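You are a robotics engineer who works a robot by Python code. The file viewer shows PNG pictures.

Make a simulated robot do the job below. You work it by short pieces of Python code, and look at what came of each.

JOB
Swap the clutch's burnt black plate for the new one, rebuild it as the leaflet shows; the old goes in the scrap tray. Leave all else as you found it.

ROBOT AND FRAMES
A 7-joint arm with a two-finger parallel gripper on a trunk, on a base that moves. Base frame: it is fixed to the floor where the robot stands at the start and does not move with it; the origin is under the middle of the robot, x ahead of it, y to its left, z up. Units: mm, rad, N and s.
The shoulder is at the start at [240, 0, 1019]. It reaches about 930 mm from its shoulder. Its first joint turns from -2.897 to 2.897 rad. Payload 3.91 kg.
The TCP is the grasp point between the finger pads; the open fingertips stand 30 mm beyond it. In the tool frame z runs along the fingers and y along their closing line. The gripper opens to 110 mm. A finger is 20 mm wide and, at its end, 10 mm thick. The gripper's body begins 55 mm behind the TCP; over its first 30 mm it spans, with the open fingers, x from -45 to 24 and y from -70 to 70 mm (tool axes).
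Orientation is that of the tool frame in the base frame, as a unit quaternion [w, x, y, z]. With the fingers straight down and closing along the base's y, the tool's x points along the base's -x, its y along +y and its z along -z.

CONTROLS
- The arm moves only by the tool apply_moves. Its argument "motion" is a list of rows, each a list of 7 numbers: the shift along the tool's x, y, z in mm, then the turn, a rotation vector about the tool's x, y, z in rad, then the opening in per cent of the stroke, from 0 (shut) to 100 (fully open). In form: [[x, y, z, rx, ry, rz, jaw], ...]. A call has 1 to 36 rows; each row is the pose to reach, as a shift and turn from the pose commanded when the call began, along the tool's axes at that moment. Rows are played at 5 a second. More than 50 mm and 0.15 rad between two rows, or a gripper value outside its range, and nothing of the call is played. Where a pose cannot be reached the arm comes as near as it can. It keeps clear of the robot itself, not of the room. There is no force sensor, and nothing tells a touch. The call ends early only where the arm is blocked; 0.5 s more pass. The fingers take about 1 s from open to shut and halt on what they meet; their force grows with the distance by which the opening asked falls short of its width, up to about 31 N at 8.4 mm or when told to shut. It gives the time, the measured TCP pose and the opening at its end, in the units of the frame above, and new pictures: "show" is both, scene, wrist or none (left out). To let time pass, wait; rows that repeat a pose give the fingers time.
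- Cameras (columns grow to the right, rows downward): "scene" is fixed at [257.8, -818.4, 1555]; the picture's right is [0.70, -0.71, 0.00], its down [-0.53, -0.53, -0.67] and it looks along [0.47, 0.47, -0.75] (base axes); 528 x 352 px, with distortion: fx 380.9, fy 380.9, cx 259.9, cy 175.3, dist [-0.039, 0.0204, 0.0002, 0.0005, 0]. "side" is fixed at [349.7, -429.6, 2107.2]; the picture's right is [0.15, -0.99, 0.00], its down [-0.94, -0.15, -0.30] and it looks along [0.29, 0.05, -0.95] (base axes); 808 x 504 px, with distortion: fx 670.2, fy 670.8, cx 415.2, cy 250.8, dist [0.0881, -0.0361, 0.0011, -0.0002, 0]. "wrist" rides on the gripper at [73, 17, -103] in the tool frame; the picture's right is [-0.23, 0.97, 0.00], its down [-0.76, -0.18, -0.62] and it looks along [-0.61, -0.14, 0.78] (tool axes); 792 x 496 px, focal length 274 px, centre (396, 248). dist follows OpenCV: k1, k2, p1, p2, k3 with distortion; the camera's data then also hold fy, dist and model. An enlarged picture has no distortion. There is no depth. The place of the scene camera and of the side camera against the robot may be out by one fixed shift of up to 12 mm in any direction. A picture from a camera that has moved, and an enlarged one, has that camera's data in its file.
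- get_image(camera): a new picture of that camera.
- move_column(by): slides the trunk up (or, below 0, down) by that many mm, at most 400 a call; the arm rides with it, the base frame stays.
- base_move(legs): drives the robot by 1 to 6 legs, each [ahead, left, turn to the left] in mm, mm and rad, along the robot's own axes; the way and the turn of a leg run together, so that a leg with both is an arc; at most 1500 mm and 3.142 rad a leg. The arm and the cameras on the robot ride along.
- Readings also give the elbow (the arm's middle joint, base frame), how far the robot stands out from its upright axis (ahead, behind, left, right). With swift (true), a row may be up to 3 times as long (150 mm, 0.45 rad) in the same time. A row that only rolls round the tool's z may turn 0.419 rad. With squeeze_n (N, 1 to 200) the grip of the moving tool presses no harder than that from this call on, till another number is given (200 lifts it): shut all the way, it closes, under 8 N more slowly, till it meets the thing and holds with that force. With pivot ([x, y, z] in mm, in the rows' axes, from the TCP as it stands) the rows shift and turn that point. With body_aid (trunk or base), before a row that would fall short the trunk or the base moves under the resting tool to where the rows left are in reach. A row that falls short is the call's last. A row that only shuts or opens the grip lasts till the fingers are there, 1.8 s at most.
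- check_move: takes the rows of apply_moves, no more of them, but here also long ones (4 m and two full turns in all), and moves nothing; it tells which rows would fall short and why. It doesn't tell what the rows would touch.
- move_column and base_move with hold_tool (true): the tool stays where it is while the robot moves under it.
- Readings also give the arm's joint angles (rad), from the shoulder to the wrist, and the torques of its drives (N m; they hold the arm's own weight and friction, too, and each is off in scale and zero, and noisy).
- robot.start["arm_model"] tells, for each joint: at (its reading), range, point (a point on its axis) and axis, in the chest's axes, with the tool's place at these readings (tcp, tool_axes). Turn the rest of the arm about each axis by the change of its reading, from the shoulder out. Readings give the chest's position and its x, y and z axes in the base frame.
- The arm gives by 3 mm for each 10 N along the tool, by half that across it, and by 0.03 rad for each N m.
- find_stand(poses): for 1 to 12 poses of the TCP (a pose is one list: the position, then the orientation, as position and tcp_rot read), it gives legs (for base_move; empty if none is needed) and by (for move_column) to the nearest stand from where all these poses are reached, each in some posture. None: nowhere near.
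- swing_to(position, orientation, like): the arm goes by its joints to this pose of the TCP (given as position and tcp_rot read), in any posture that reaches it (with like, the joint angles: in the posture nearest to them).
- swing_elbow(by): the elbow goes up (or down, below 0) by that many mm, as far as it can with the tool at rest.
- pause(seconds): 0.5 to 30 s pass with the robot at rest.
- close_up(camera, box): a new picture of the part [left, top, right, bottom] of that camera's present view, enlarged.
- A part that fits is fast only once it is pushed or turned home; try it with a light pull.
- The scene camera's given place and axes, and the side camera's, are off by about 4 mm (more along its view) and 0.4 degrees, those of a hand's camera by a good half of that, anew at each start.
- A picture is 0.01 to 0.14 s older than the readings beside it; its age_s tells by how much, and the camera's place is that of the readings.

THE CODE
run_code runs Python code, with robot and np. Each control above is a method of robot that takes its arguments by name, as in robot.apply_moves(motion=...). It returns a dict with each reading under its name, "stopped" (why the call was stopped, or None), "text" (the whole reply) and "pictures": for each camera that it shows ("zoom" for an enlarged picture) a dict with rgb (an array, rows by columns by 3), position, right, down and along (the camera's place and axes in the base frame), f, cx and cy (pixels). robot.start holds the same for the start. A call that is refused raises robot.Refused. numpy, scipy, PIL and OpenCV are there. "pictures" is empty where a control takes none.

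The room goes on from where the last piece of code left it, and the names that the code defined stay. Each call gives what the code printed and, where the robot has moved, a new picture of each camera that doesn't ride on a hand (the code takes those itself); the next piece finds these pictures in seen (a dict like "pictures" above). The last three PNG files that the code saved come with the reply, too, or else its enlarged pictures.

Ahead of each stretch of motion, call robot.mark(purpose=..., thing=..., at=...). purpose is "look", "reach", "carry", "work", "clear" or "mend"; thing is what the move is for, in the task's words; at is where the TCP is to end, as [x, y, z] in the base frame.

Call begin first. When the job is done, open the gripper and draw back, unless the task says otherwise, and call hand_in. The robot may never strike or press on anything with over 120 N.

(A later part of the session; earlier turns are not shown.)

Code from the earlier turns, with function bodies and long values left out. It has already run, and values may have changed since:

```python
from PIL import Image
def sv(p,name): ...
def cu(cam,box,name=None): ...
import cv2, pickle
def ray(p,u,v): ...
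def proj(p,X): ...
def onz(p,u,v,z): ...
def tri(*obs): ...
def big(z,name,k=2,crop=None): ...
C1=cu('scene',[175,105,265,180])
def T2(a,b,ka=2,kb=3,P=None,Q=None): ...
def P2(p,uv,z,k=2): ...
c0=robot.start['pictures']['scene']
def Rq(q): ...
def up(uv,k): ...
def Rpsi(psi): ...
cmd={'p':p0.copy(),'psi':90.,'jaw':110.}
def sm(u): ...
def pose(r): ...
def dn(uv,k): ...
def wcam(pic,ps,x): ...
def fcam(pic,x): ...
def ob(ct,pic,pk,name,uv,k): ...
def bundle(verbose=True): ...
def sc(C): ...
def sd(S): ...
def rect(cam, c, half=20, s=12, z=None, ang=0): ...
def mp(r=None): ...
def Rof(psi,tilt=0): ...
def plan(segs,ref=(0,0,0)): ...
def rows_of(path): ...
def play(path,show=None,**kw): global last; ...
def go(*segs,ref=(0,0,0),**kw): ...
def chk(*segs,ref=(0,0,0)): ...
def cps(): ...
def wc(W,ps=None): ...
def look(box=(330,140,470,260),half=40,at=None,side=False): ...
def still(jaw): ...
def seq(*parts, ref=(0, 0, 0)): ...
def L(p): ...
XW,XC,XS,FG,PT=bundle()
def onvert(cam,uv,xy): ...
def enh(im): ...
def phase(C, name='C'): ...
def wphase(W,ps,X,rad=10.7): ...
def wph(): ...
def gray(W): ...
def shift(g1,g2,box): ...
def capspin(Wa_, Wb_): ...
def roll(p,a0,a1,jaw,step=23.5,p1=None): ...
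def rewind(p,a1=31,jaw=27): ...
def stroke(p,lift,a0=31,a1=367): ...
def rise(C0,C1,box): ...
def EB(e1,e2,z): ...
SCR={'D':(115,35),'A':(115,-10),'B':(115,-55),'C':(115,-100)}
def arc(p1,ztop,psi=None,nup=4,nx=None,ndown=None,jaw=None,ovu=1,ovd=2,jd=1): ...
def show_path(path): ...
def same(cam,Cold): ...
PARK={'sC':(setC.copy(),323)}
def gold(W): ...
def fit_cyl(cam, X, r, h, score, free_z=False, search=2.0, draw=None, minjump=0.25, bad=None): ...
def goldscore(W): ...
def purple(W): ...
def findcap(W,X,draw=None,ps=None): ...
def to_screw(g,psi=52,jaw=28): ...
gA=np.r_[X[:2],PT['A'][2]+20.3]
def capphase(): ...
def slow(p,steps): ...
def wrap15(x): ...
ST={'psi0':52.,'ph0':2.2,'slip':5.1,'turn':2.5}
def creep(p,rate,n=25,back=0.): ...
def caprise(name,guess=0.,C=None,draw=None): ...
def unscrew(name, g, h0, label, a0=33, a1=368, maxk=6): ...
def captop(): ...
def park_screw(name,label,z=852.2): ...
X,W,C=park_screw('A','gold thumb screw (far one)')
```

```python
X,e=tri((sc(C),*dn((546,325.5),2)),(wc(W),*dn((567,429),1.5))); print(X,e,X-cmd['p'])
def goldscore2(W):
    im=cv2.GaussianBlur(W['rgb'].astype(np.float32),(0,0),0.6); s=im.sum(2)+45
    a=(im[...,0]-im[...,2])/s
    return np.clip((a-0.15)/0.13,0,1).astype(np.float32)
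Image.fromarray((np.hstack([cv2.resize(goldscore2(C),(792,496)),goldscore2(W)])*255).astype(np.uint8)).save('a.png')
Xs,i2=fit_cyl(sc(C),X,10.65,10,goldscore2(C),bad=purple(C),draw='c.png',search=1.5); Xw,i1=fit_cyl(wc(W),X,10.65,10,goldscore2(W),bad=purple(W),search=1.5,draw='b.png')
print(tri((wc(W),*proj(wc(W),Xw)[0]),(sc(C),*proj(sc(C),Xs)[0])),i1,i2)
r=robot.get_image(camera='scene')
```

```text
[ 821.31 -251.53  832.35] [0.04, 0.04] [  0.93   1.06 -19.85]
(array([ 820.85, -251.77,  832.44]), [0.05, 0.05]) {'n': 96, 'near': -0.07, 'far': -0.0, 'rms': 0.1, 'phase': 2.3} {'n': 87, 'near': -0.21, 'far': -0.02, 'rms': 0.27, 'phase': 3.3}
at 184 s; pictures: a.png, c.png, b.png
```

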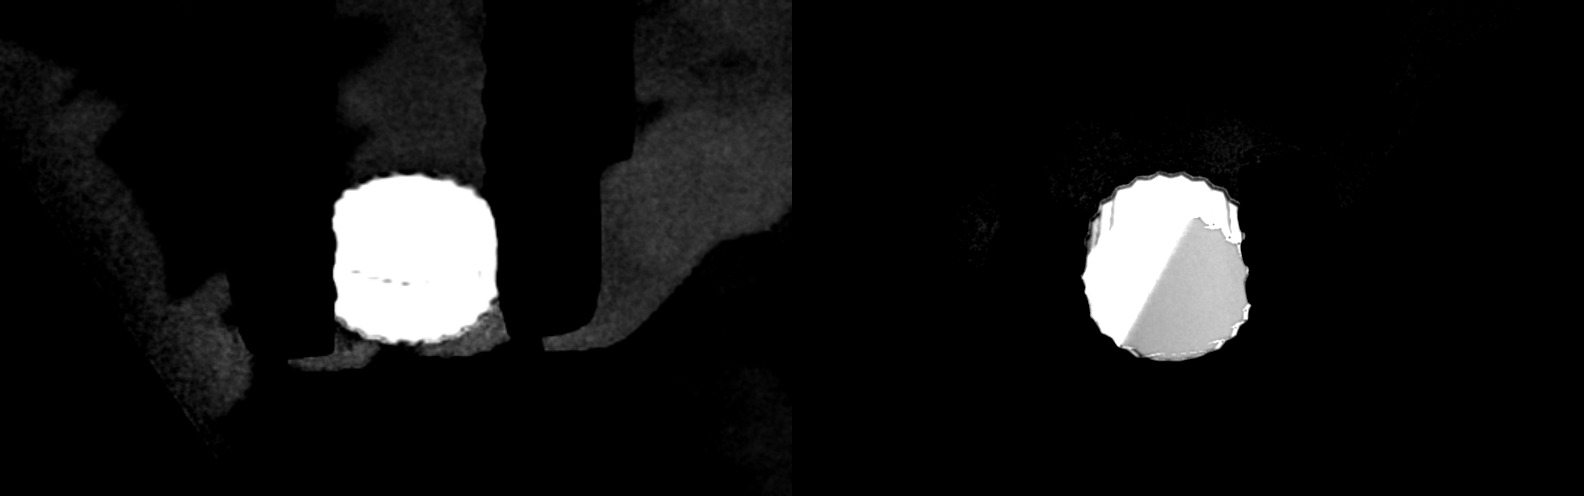

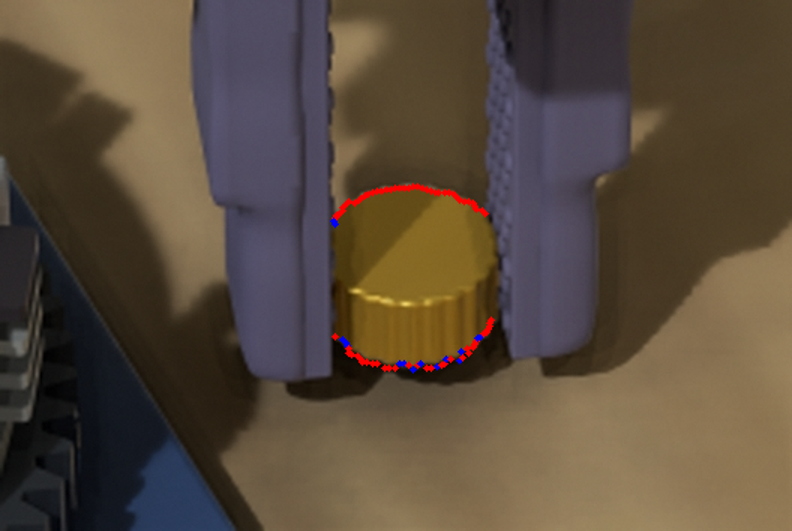

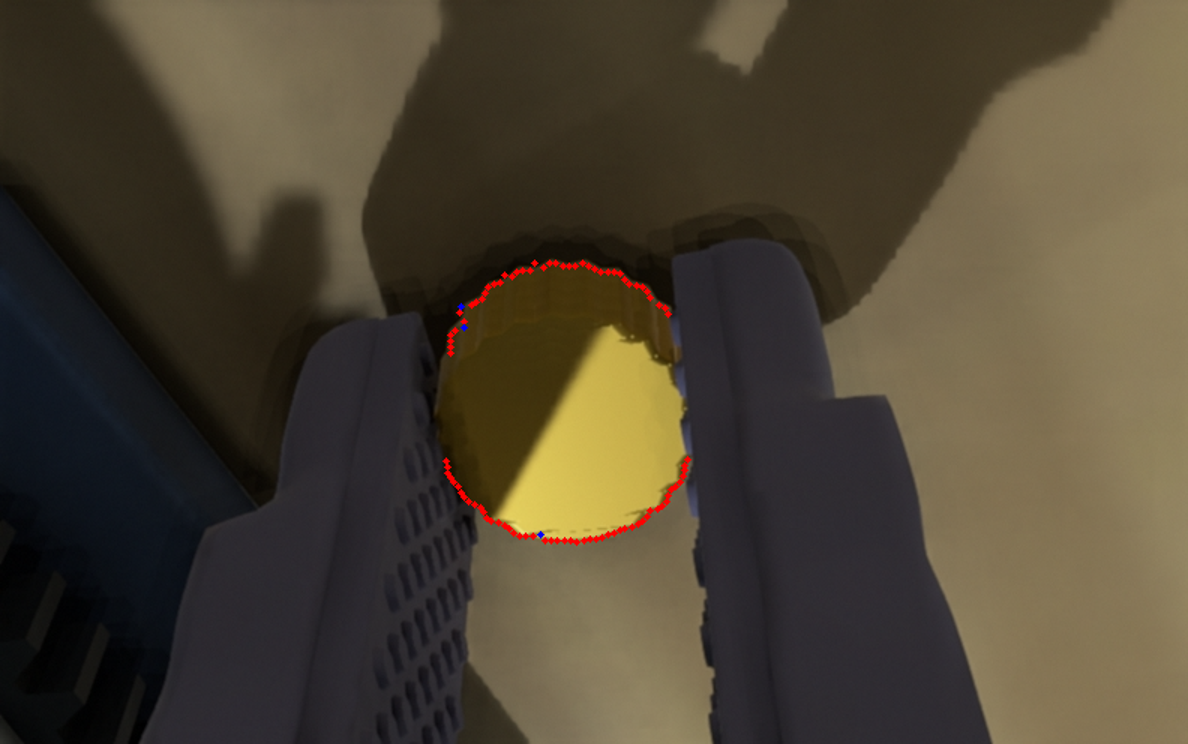

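```python
def findcap(W,X,draw=None,ps=None): return fit_cyl(wc(W,ps),X,10.6,10,goldscore2(W),draw=draw,bad=purple(W))
def captop():
    X0=cmd['p']+[0,0,-20.5]; W=cu('wrist',[330,140,470,260]); c=proj(sc(c0),X0)[0]; C=cu('scene',[int(c[0]-17),int(c[1]-10),int(c[0]+17),int(c[1]+12)])
    Xw,i1=findcap(W,X0); Xs,i2=fit_cyl(sc(C),Xw,10.65,10,goldscore2(C),bad=purple(C),draw='c.png',search=1.6)
    X,e=tri((wc(W),*proj(wc(W),Xw)[0]),(sc(C),*proj(sc(C),Xs)[0])); print('   top',X,e,'in hand',X-cmd['p'],i1['n'],i2['n'],i2['rms']); return X,W,C
def release_screw(name,label,dz):
    p=cmd['p']+[0,0,dz]
    robot.mark(purpose='clear',thing=label,at=L(p))
    play(seq([dict(p=p,n=1)],27.5) if abs(dz)>0.15 else seq(27.5))
    X,W,C=captop(); PARK['s'+name]=(np.r_[X[:2],p[2]],323); return W,C
W,C=release_screw('A','gold thumb screw (far one)',-0.6)
gD=PT['D']+[0,0,20.3]
robot.mark(purpose='reach',thing='gold thumb screw (left one)',at=L(gD))
r=play(to_screw(gD,psi=35),swift=True)
Wc,Cc=look(half=25)
X,info=findcap(Wc,PT['D'],draw='c.png'); print(X,X-PT['D'],info)
```

```text
t 185.0 n 2 cmd [ 820.39 -252.59  851.6 ] 323.0 0.0 meas-cmd [-0.39  1.09  1.5 ] rot mrad [ 2.68 -0.9   1.38] w 27.5 tq [-0.69, 26.25, -9.36, -1.99, -0.07, 0.16, 0.01] 
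   top [ 821.1  -251.62  831.79] [0.02, 0.02] in hand [  0.71   0.98 -19.81] 102 103 0.28
t 189.3 n 20 cmd [ 704.85 -177.02  937.92] 35.0 0.0 meas-cmd [ 0.25  1.62 -0.62] rot mrad [-4.47  0.07 -0.46] w 27.5 tq [-0.99, 20.92, -10.11, -1.17, -0.06, 0.12, 0.04] 
[ 704.71 -178.54  903.62] [-0.14 -1.53  0.  ] {'n': 94, 'near': -0.19, 'far': -0.11, 'rms': 0.16, 'phase': 2.4}
at 189 s; pictures: scene, side, a.png, b.png, c.png
```

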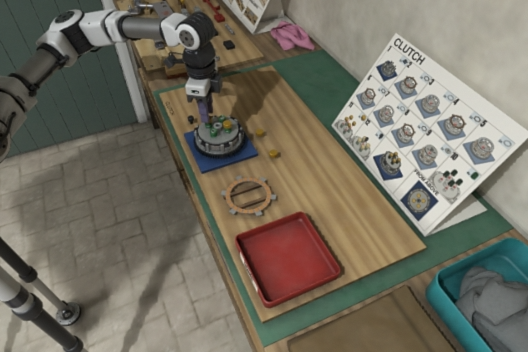

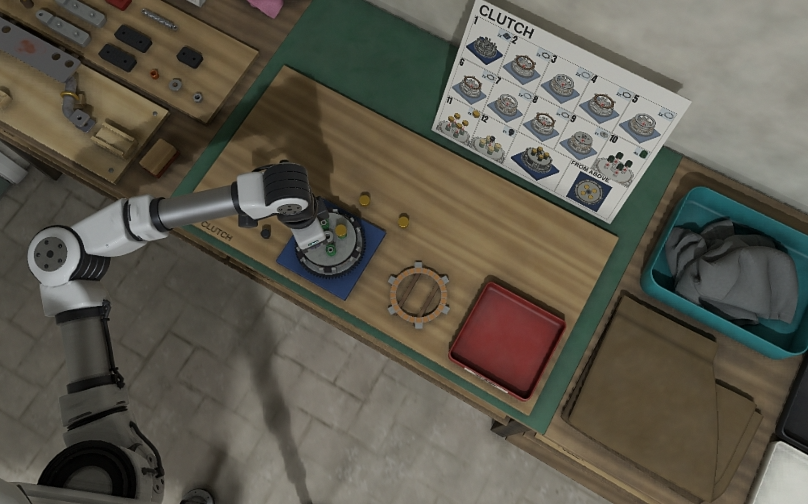

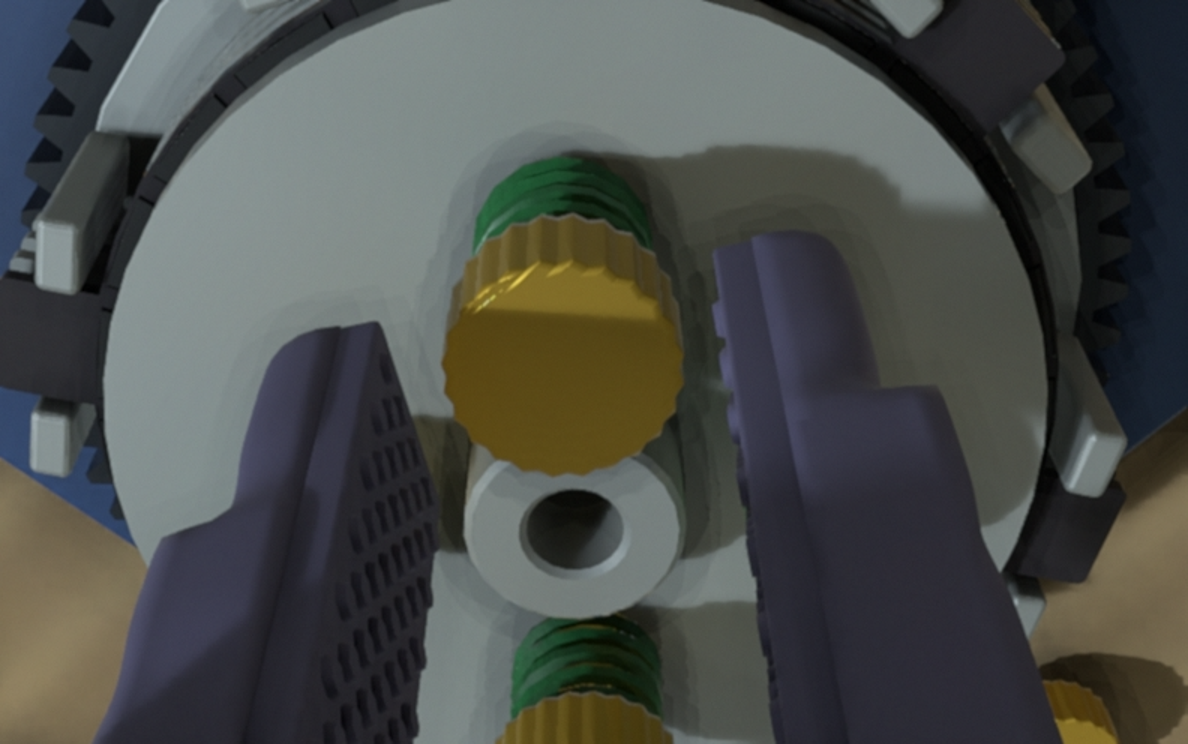

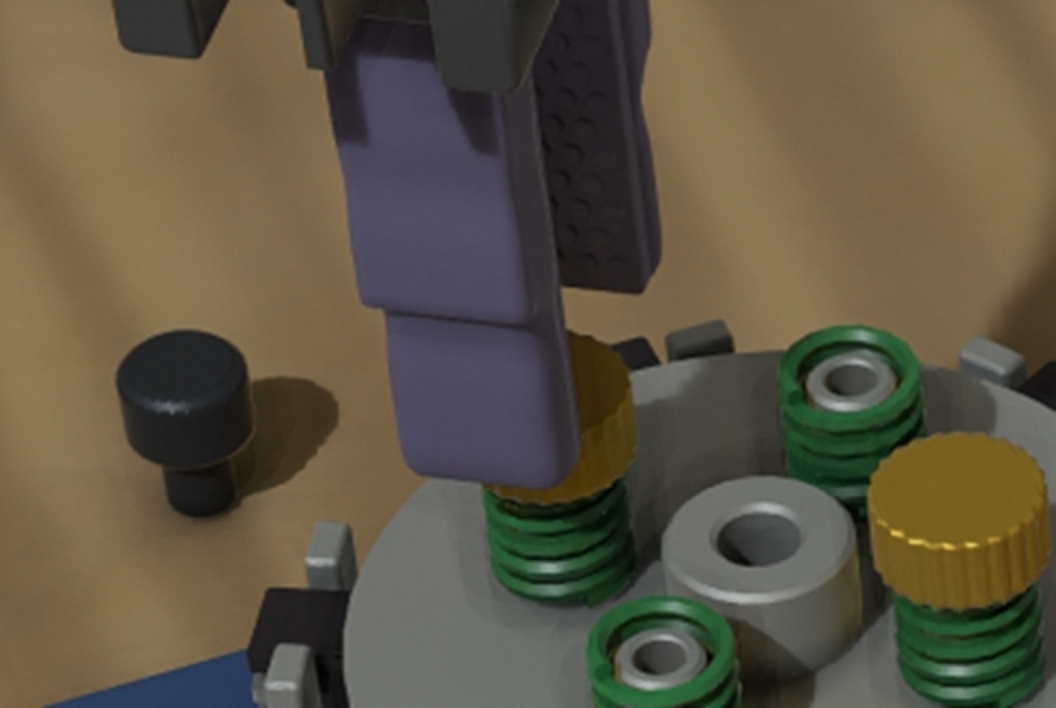

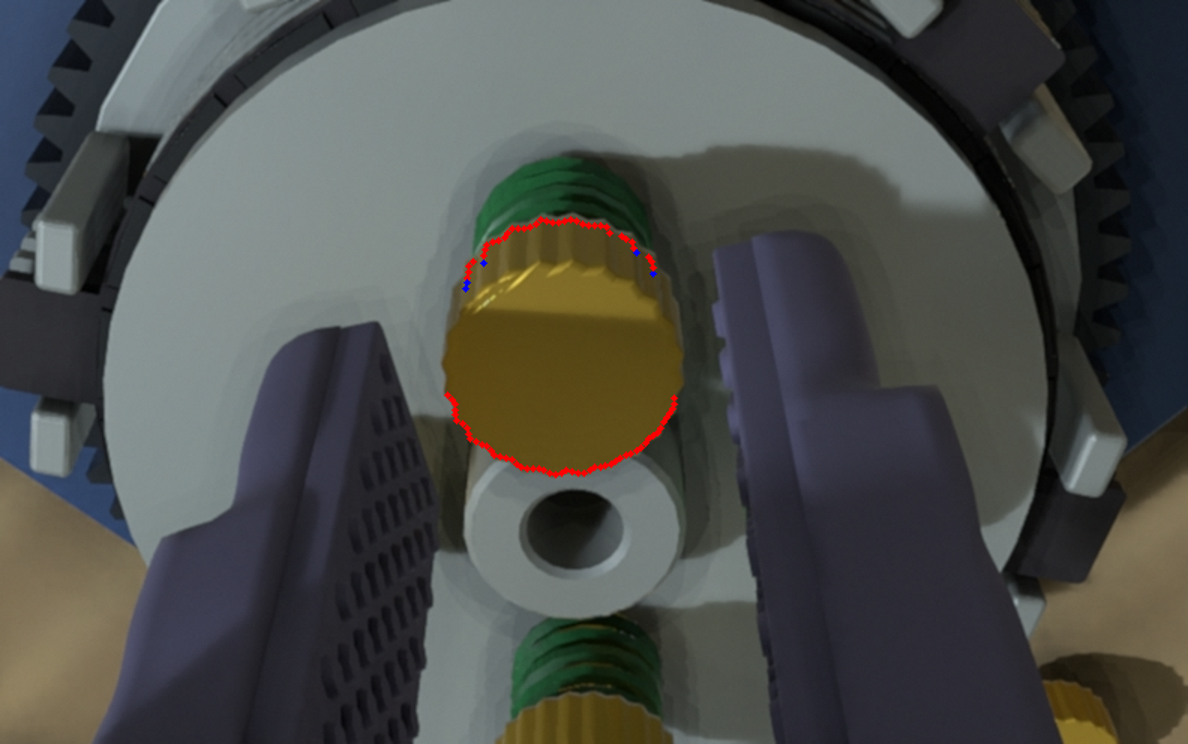

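```python
gD=PT['D']+[0,-0.7,20.3]
robot.mark(purpose='reach',thing='gold thumb screw (left one)',at=L(gD))
r=play(seq([dict(p=gD,n=3)],0)); print(capphase(),caprise('D',0.4))
robot.mark(purpose='work',thing='gold thumb screw (left one)',at=L(gD))
r=play(roll(gD,35,366,0)); print(capphase(),caprise('D',0.6))
Wc,Cc=look(half=18)
```

```text
t 190.9 n 4 cmd [ 704.85 -177.72  923.92] 35.0 0.0 meas-cmd [-0.65  2.52  1.08] rot mrad [-2.7  -0.85 -0.46] w 20.5 tq [-0.56, 20.91, -10.23, -0.96, -0.16, 0.15, 0.01] 
(2.1, array([  0.51,  -1.  , -20.3 ]), 88) (0.58, 33, 0.15)
t 194.9 n 16 cmd [ 704.85 -177.72  923.92] 366.0 0 meas-cmd [-0.65  0.92  0.88] rot mrad [ 1.63 -4.16 -5.65] w 20.3 tq [-0.25, 20.63, -10.9, -3.89, -0.28, 0.03, -0.29] 
(4.7, array([ -0.15,  -0.18, -20.3 ]), 88) (0.35, 60, 0.18)
at 195 s; pictures: scene, side, a.png, b.png
```

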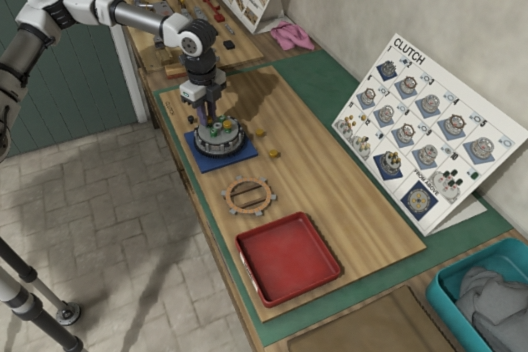

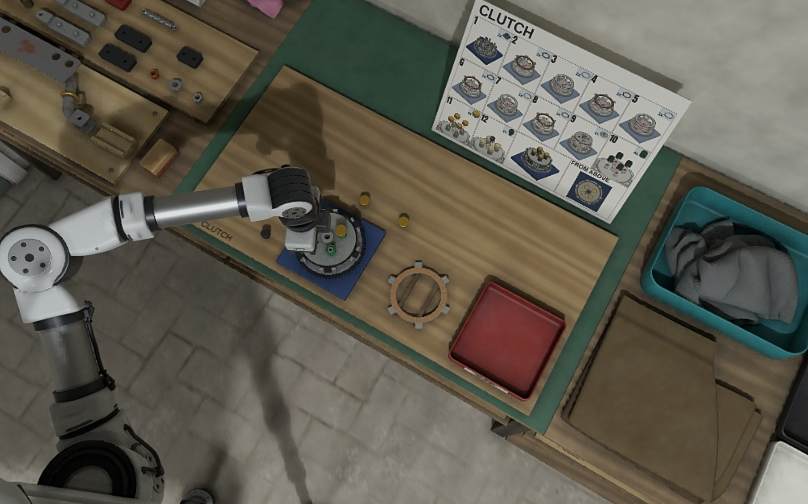

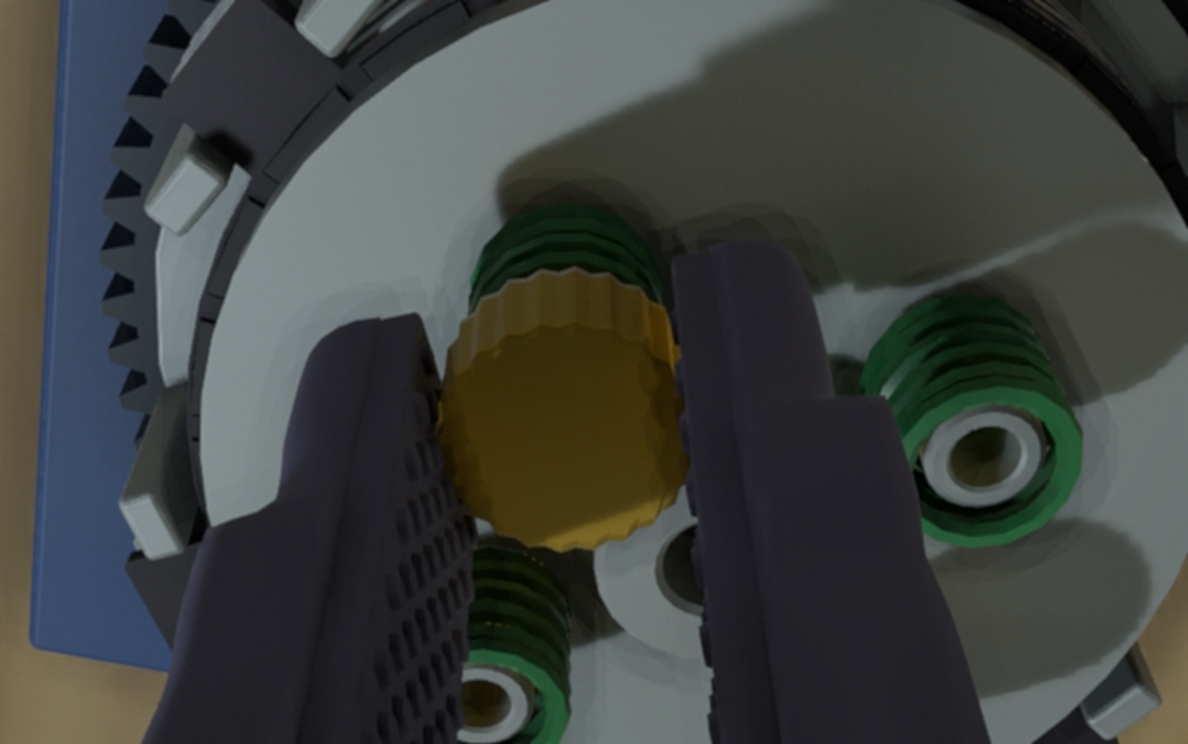

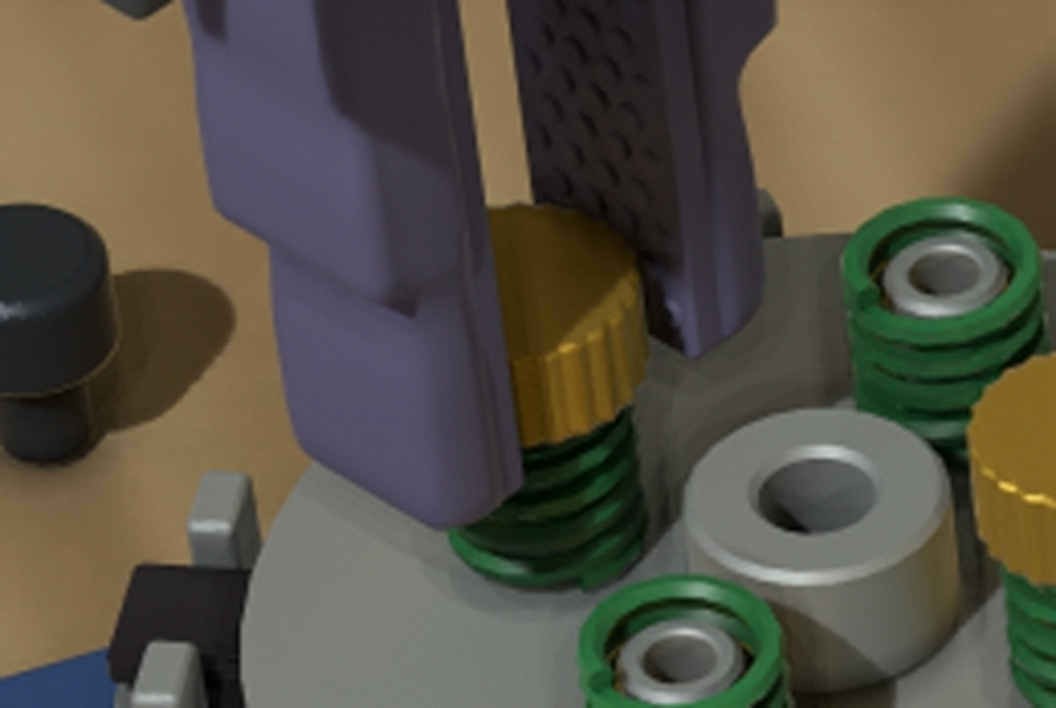

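```python
def loosen(name,g,ph0,label,need=5.6):
    robot.mark(purpose='work',thing=label,at=L(g))
    for k in range(4):
        th=(capphase()[0]-ph0+2)%15-2; print('   given',round(th,1))
        if th>=need: break
        n=int(np.clip((need+0.3-th)/0.33*5,10,36))
        slow(g,[0.3]*n)
    play(roll(g,cmd['psi'],366,0)); m=caprise(name,0.7); print(capphase(),m); return m
robot.mark(purpose='work',thing='gold thumb screw (left one)',at=L(gD))
r=play(rewind(gD,54)+[(gD,54,0,0),(gD,56,0,0),(gD,57,0,0)])
m=loosen('D',gD,2.1,'gold thumb screw (left one)')
Wc,Cc=look(half=18)
```

```text
t 200.4 n 19 cmd [ 704.85 -177.72  923.92] 57 0 meas-cmd [1.65 0.92 1.48] rot mrad [ -0.57  -1.92 -10.6 ] w 19.7 tq [-0.72, 20.99, -10.07, -1.22, -0.56, -0.12, -0.31] 
   given 3.5
t 207.9 n 36 cmd [ 704.85 -177.72  923.92] 67.8 0 meas-cmd [1.65 0.92 1.48] rot mrad [-3.12 -5.5  -9.29] w 20.2 tq [-0.73, 21.1, -10.63, -0.09, -0.98, 0.64, -0.38] 
   given 7.7
t 211.6 n 14 cmd [ 704.85 -177.72  923.92] 366.0 0 meas-cmd [ 0.15 -0.98  1.28] rot mrad [ 0.    0.   -5.65] w 20.1 tq [-1.6, 18.34, -8.51, -1.69, -0.52, 0.8, -0.11] 
(-2.2, array([ -0.18,   1.09, -20.3 ]), 89) (0.29, 57, 0.17)
at 212 s; pictures: scene, side, a.png, b.png
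```

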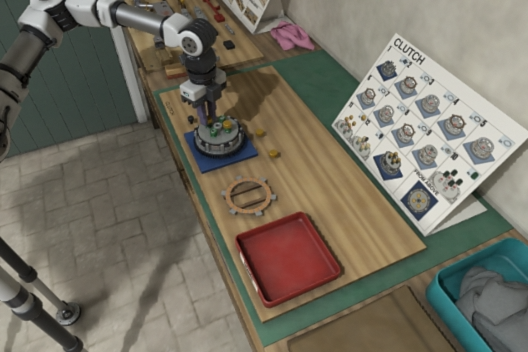

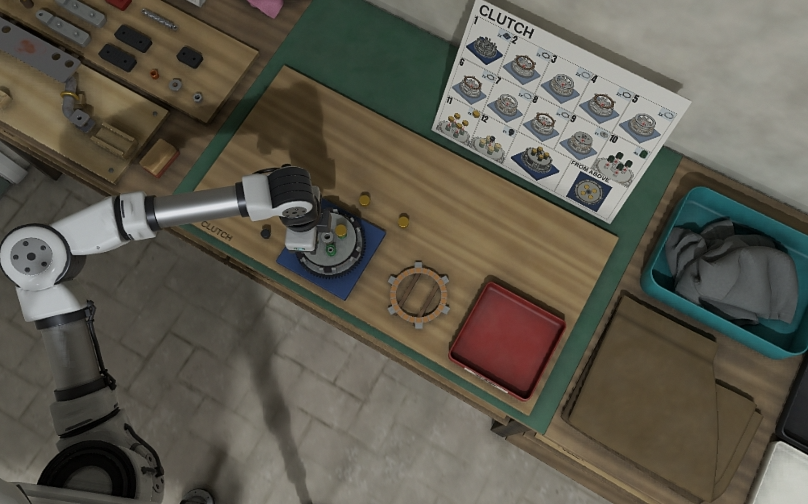

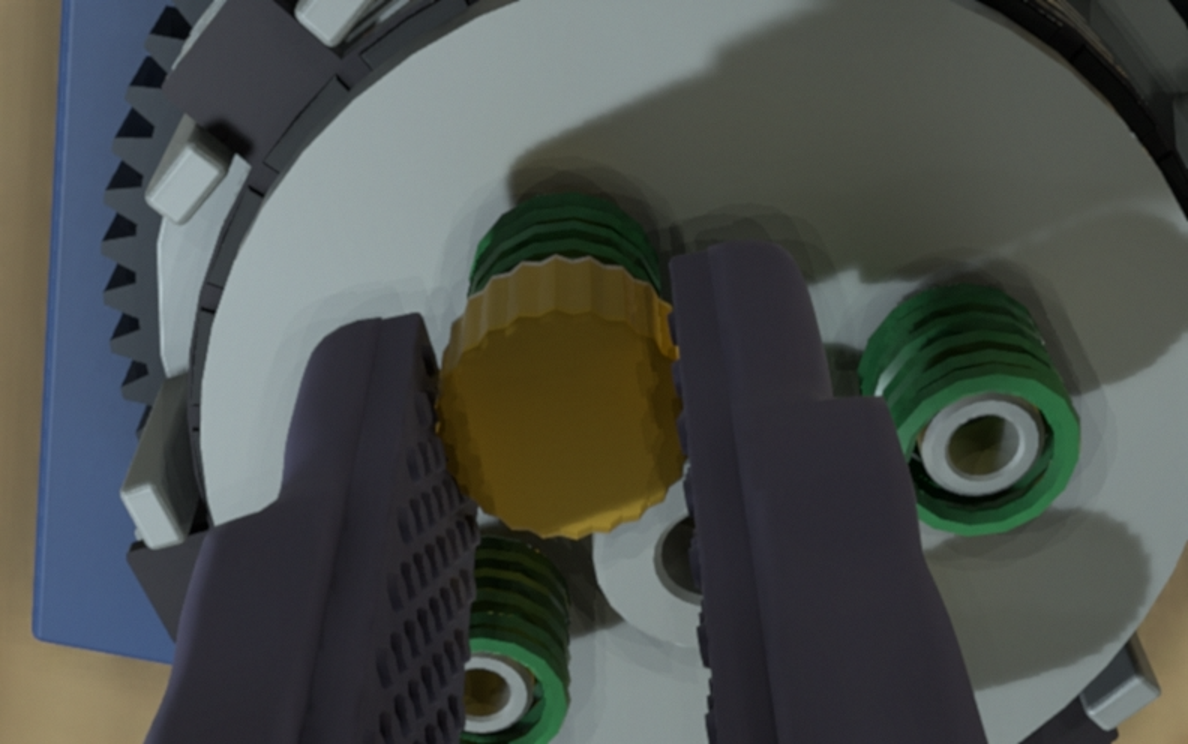

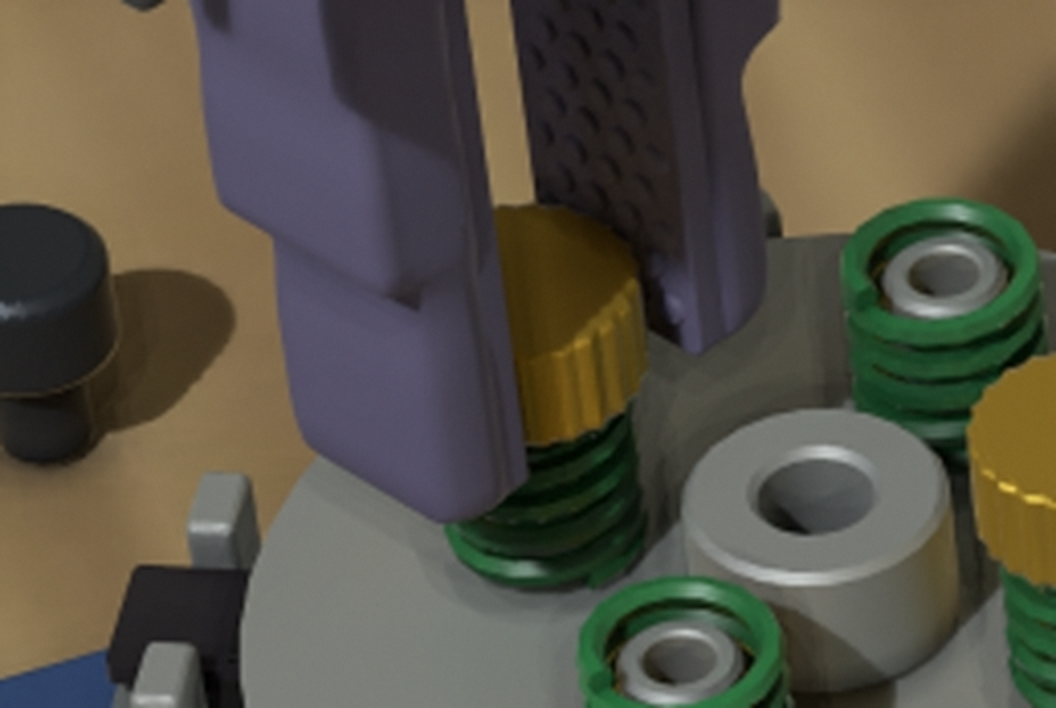

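```python
robot.mark(purpose='work',thing='gold thumb screw (left one)',at=L(gD))
gD=PT['D']+[0,-0.3,20.0]
r=play(rewind(gD,33)+[(gD,33,0,0)])
ph=capphase(); print(ph)
ST.update(psi0=33.,ph0=ph[0],slip=0.,turn=0.)
r=slow(gD,[1.5,1.5]); ST['slip']=2.
got,ds=creep(gD,1.3,n=30)
```

```text
t 216.8 n 18 cmd [ 704.85 -177.32  923.62] 33 0 meas-cmd [-0.35  0.72 -0.92] rot mrad [-1.76  0.95 -4.02] w 20.1 tq [0.43, 20.63, -10.36, -0.09, -0.67, 0.08, -0.03] 
(-1.8, array([  0.33,  -0.92, -20.3 ]), 89)
t 217.5 n 2 cmd [ 704.85 -177.32  923.62] 36.0 0 meas-cmd [-0.65  0.82 -1.02] rot mrad [ -0.94  -6.25 -15.21] w 20.1 tq [0.99, 20.75, -10.03, -0.41, -0.76, -0.15, -0.28] 
t 223.7 n 30 cmd [ 704.85 -177.32  923.62] 43.8 0 meas-cmd [-0.45  0.72 -0.92] rot mrad [ -0.78  -1.84 -10.01] w 20.2 tq [0.97, 21.93, -11.51, -0.66, -0.65, -0.27, -0.35] 
   turn 4.9 slip 5.9 rate asked 1.30 got 0.82
at 224 s; pictures: scene, side, 265_zoom.png, 268_zoom.png
```

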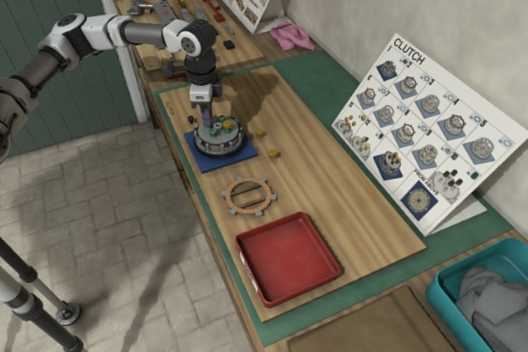

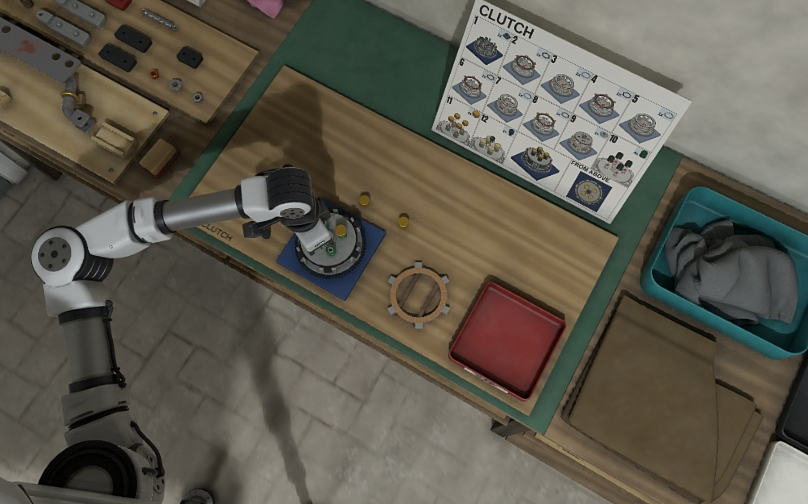

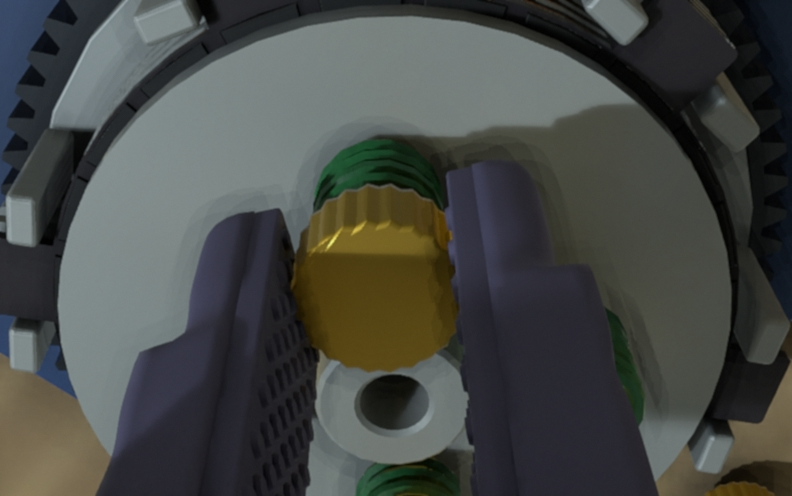

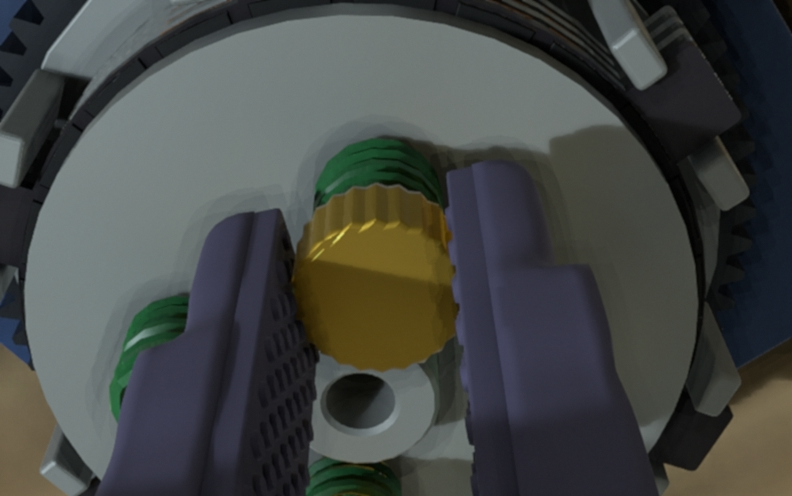

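```python
robot.mark(purpose='work',thing='gold thumb screw (left one)',at=L(gD))
rate=1.5
for k in range(4):
    got,ds=creep(gD,rate,n=20)
    if ds<0.8 and rate>=2: break
    rate=rate*1.8 if ds<1.2 else max(got*1.4,0.8)
```

```text
t 228.0 n 20 cmd [ 704.85 -177.32  923.62] 49.8 0 meas-cmd [-0.45  0.62 -0.82] rot mrad [-0.69 -1.88 -7.02] w 20.2 tq [1.35, 21.17, -11.56, -0.99, -0.52, -0.32, -0.26] 
   turn 10.4 slip 6.4 rate asked 1.50 got 1.38
t 232.2 n 20 cmd [ 704.85 -177.32  923.62] 60.6 0 meas-cmd [-0.55  0.72 -0.82] rot mrad [  0.92  -4.37 -12.71] w 20.2 tq [0.52, 20.9, -10.1, -0.6, -0.69, -0.11, -0.27] 
   turn 20.8 slip 6.8 rate asked 2.70 got 2.60
at 232 s; pictures: scene, side, 271_zoom.png, 273_zoom.png
```

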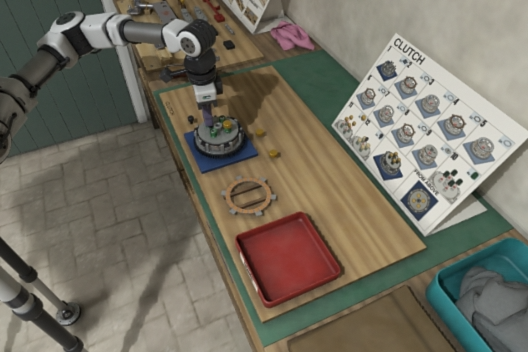

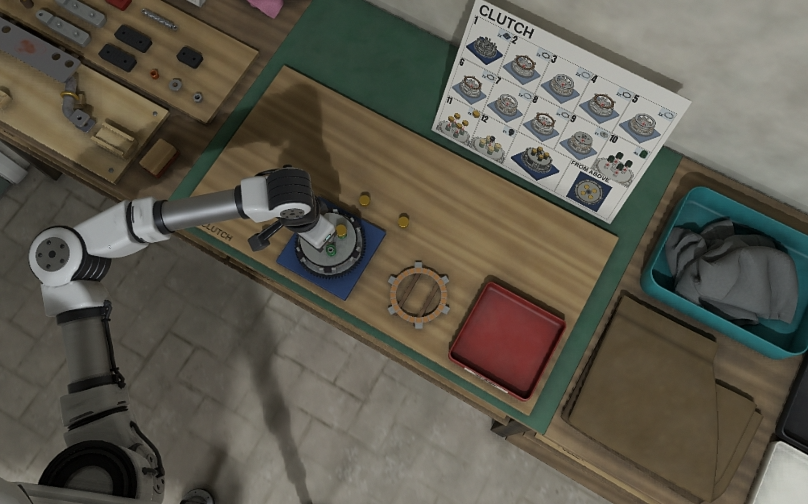

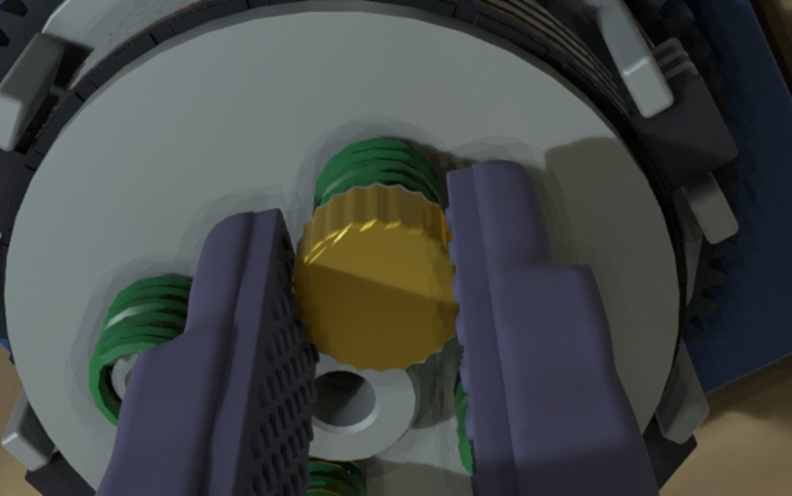

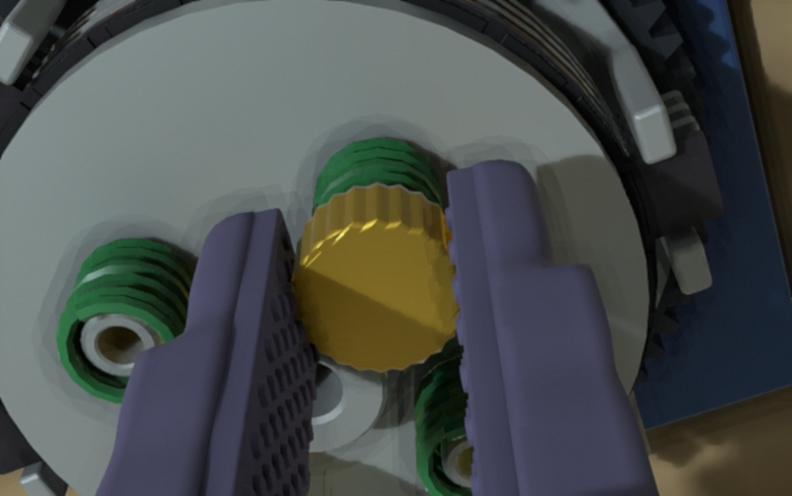

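```python
def finish_stroke(g,label,a1=366):
    robot.mark(purpose='work',thing=label,at=L(g+[0,0,1]))
    a=cmd['psi']+np.cumsum([0.8,1.1,1.5,2,3,4.5,7]); 
    path=[(g+[0,0,(k+1)/7.],float(x),0,0) for k,x in enumerate(a)]+roll(g+[0,0,1],a[-1],a1,0)
    play(path)
def unscrew(name,g,done,label,a0=33,a1=367,need=1505):
    h=done/360; prev=caprise(name,h+0.4)[0]; print('   start',prev)
    for k in range(7):
        q=g+[0,0,h]; b0=max(a0,a1-max(need-done,100))
        robot.mark(purpose='work',thing=label,at=L(q+[0,0,2.7]))
        play(rewind(q,b0)+stroke(q,2.7,b0,a1)); exp=(a1-b0)/360; done+=a1-b0
        m=caprise(name,prev+1.5); print('   stroke',k+1,'turned',done,m,'step',round(m[0]-prev,2))
        if m[0]-prev>exp+0.8: return True
        h+=exp; prev=m[0]
    return False
a_=cmd['psi']; finish_stroke(gD,'gold thumb screw (left one)'); print(caprise('D',1.3))
print(unscrew('D',gD+[0,0,0.3],31+366-a_,'gold thumb screw (left one)'))
Wc,Cc=look(half=18)
```

```text
t 236.9 n 21 cmd [ 704.85 -177.32  924.62] 366.0 0 meas-cmd [-0.35  1.02 -0.02] rot mrad [-2.82 -0.15 -4.31] w 20.2 tq [-0.17, 21.09, -10.91, -3.68, -0.23, 0.0, -0.09] 
(0.85, 56, 0.15)
   start 0.87
t 244.9 n 34 cmd [ 704.85 -177.32  927.56] 367.0 0 meas-cmd [-0.35 -0.18 -0.66] rot mrad [-1.32 -1.5   2.31] w 20.1 tq [-0.65, 20.0, -9.87, -3.65, -0.15, 0.14, 0.01] 
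   stroke 1 turned 670.4 (1.79, 57, 0.18) step 0.92
t 253.2 n 34 cmd [ 704.85 -177.32  928.48] 367.0 0 meas-cmd [-0.25 -0.08 -1.18] rot mrad [-2.82 -0.17  2.31] w 20.2 tq [-0.35, 21.39, -10.85, -4.14, -0.2, 0.04, 0.0] 
   stroke 2 turned 1004.4 (2.66, 57, 0.23) step 0.87
t 261.5 n 34 cmd [ 704.85 -177.32  929.41] 367.0 0 meas-cmd [-1.75  0.32 -3.11] rot mrad [0.   0.   3.81] w 20.2 tq [-1.04, 22.43, -11.79, -4.79, 0.14, -0.06, -0.01] 
   stroke 3 turned 1338.4 (3.7, 51, 0.21) step 1.04
t 267.1 n 20 cmd [ 704.85 -177.32  930.34] 367.0 0 meas-cmd [-1.05  0.72  1.26] rot mrad [-1.15 -4.32  0.99] w 20.2 tq [-1.11, 19.27, -9.9, -3.86, -0.16, 0.21, 0.07] 
   stroke 4 turned 1505.0 (3.39, 13, 0.29) step -0.31
t 272.0 n 16 cmd [ 704.85 -177.32  930.8 ] 367.0 0 meas-cmd [-0.25  0.42 -0.  ] rot mrad [-2.82 -0.17 -1.84] w 20.2 tq [-0.75, 19.36, -9.74, -3.36, -0.08, 0.28, 0.07] 
   stroke 5 turned 1605.0 (6.03, 47, 0.15) step 2.64
True
at 272 s; pictures: scene, side, a.png, b.png
```

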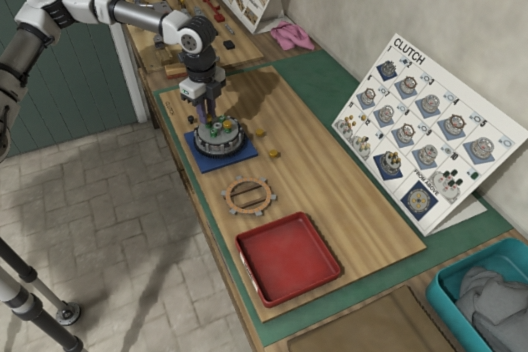

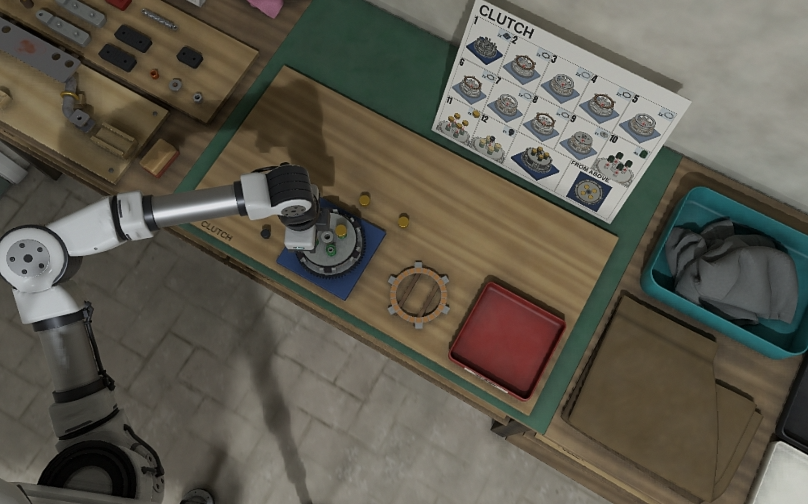

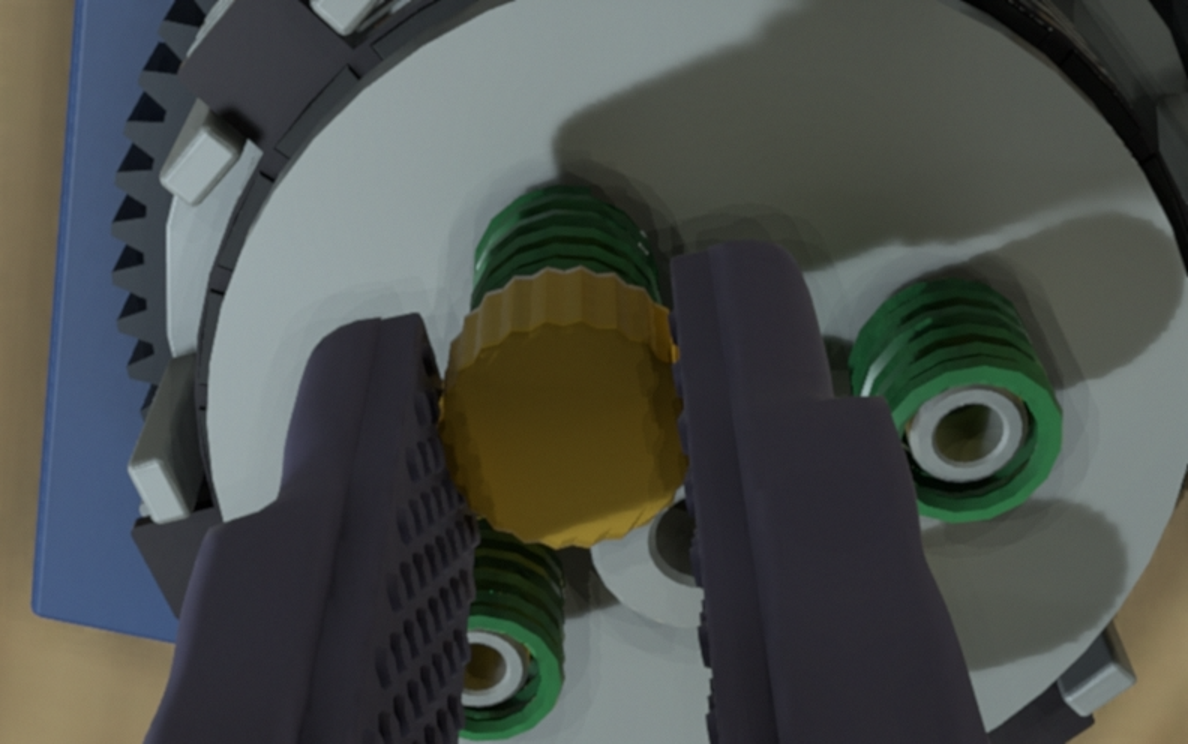

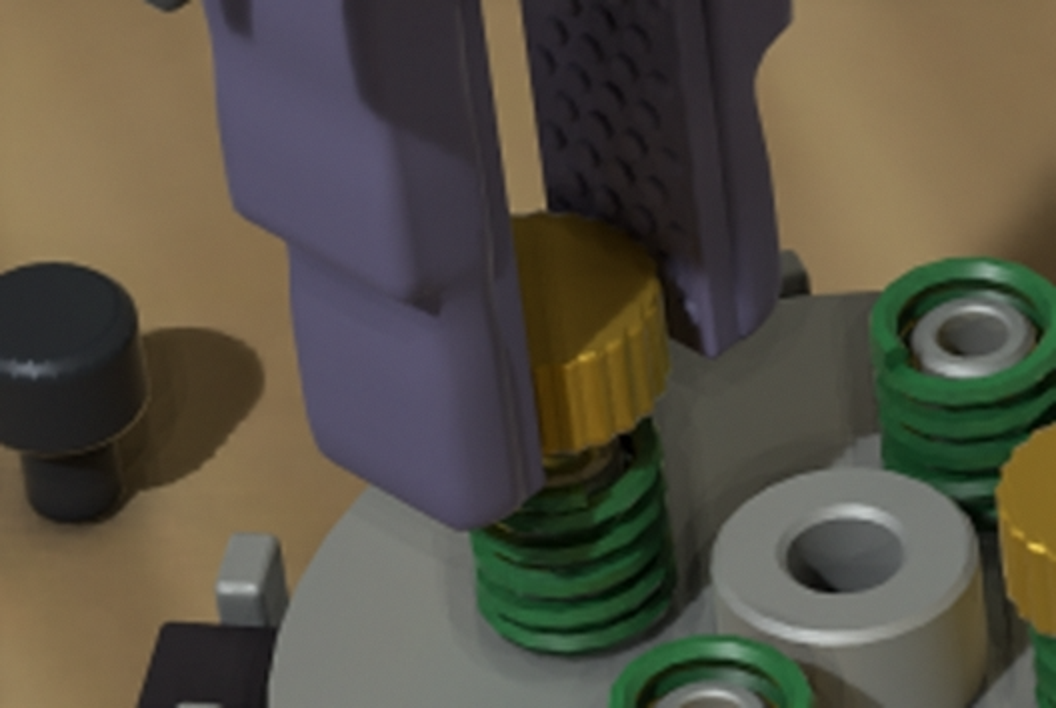

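```python
X,W,C=park_screw('D','gold thumb screw (left one)',853.0); big(W,'a.png',1.5); big(C,'b.png',2)
```

```text
t 275.5 n 16 cmd [ 836.3 -210.5  853. ] 323.0 0.0 meas-cmd [-0.9  0.3 -0.6] rot mrad [-3.58 -1.78  4.06] w 20.2 tq [-1.1, 26.12, -9.37, -1.5, -0.07, 0.11, -0.02] 
   top [ 835.72 -210.37  832.2 ] [0.39, 0.39] in hand [ -0.58   0.13 -20.8 ] 95 86 0.17
at 276 s; pictures: scene, side, c.png, a.png, b.png
```

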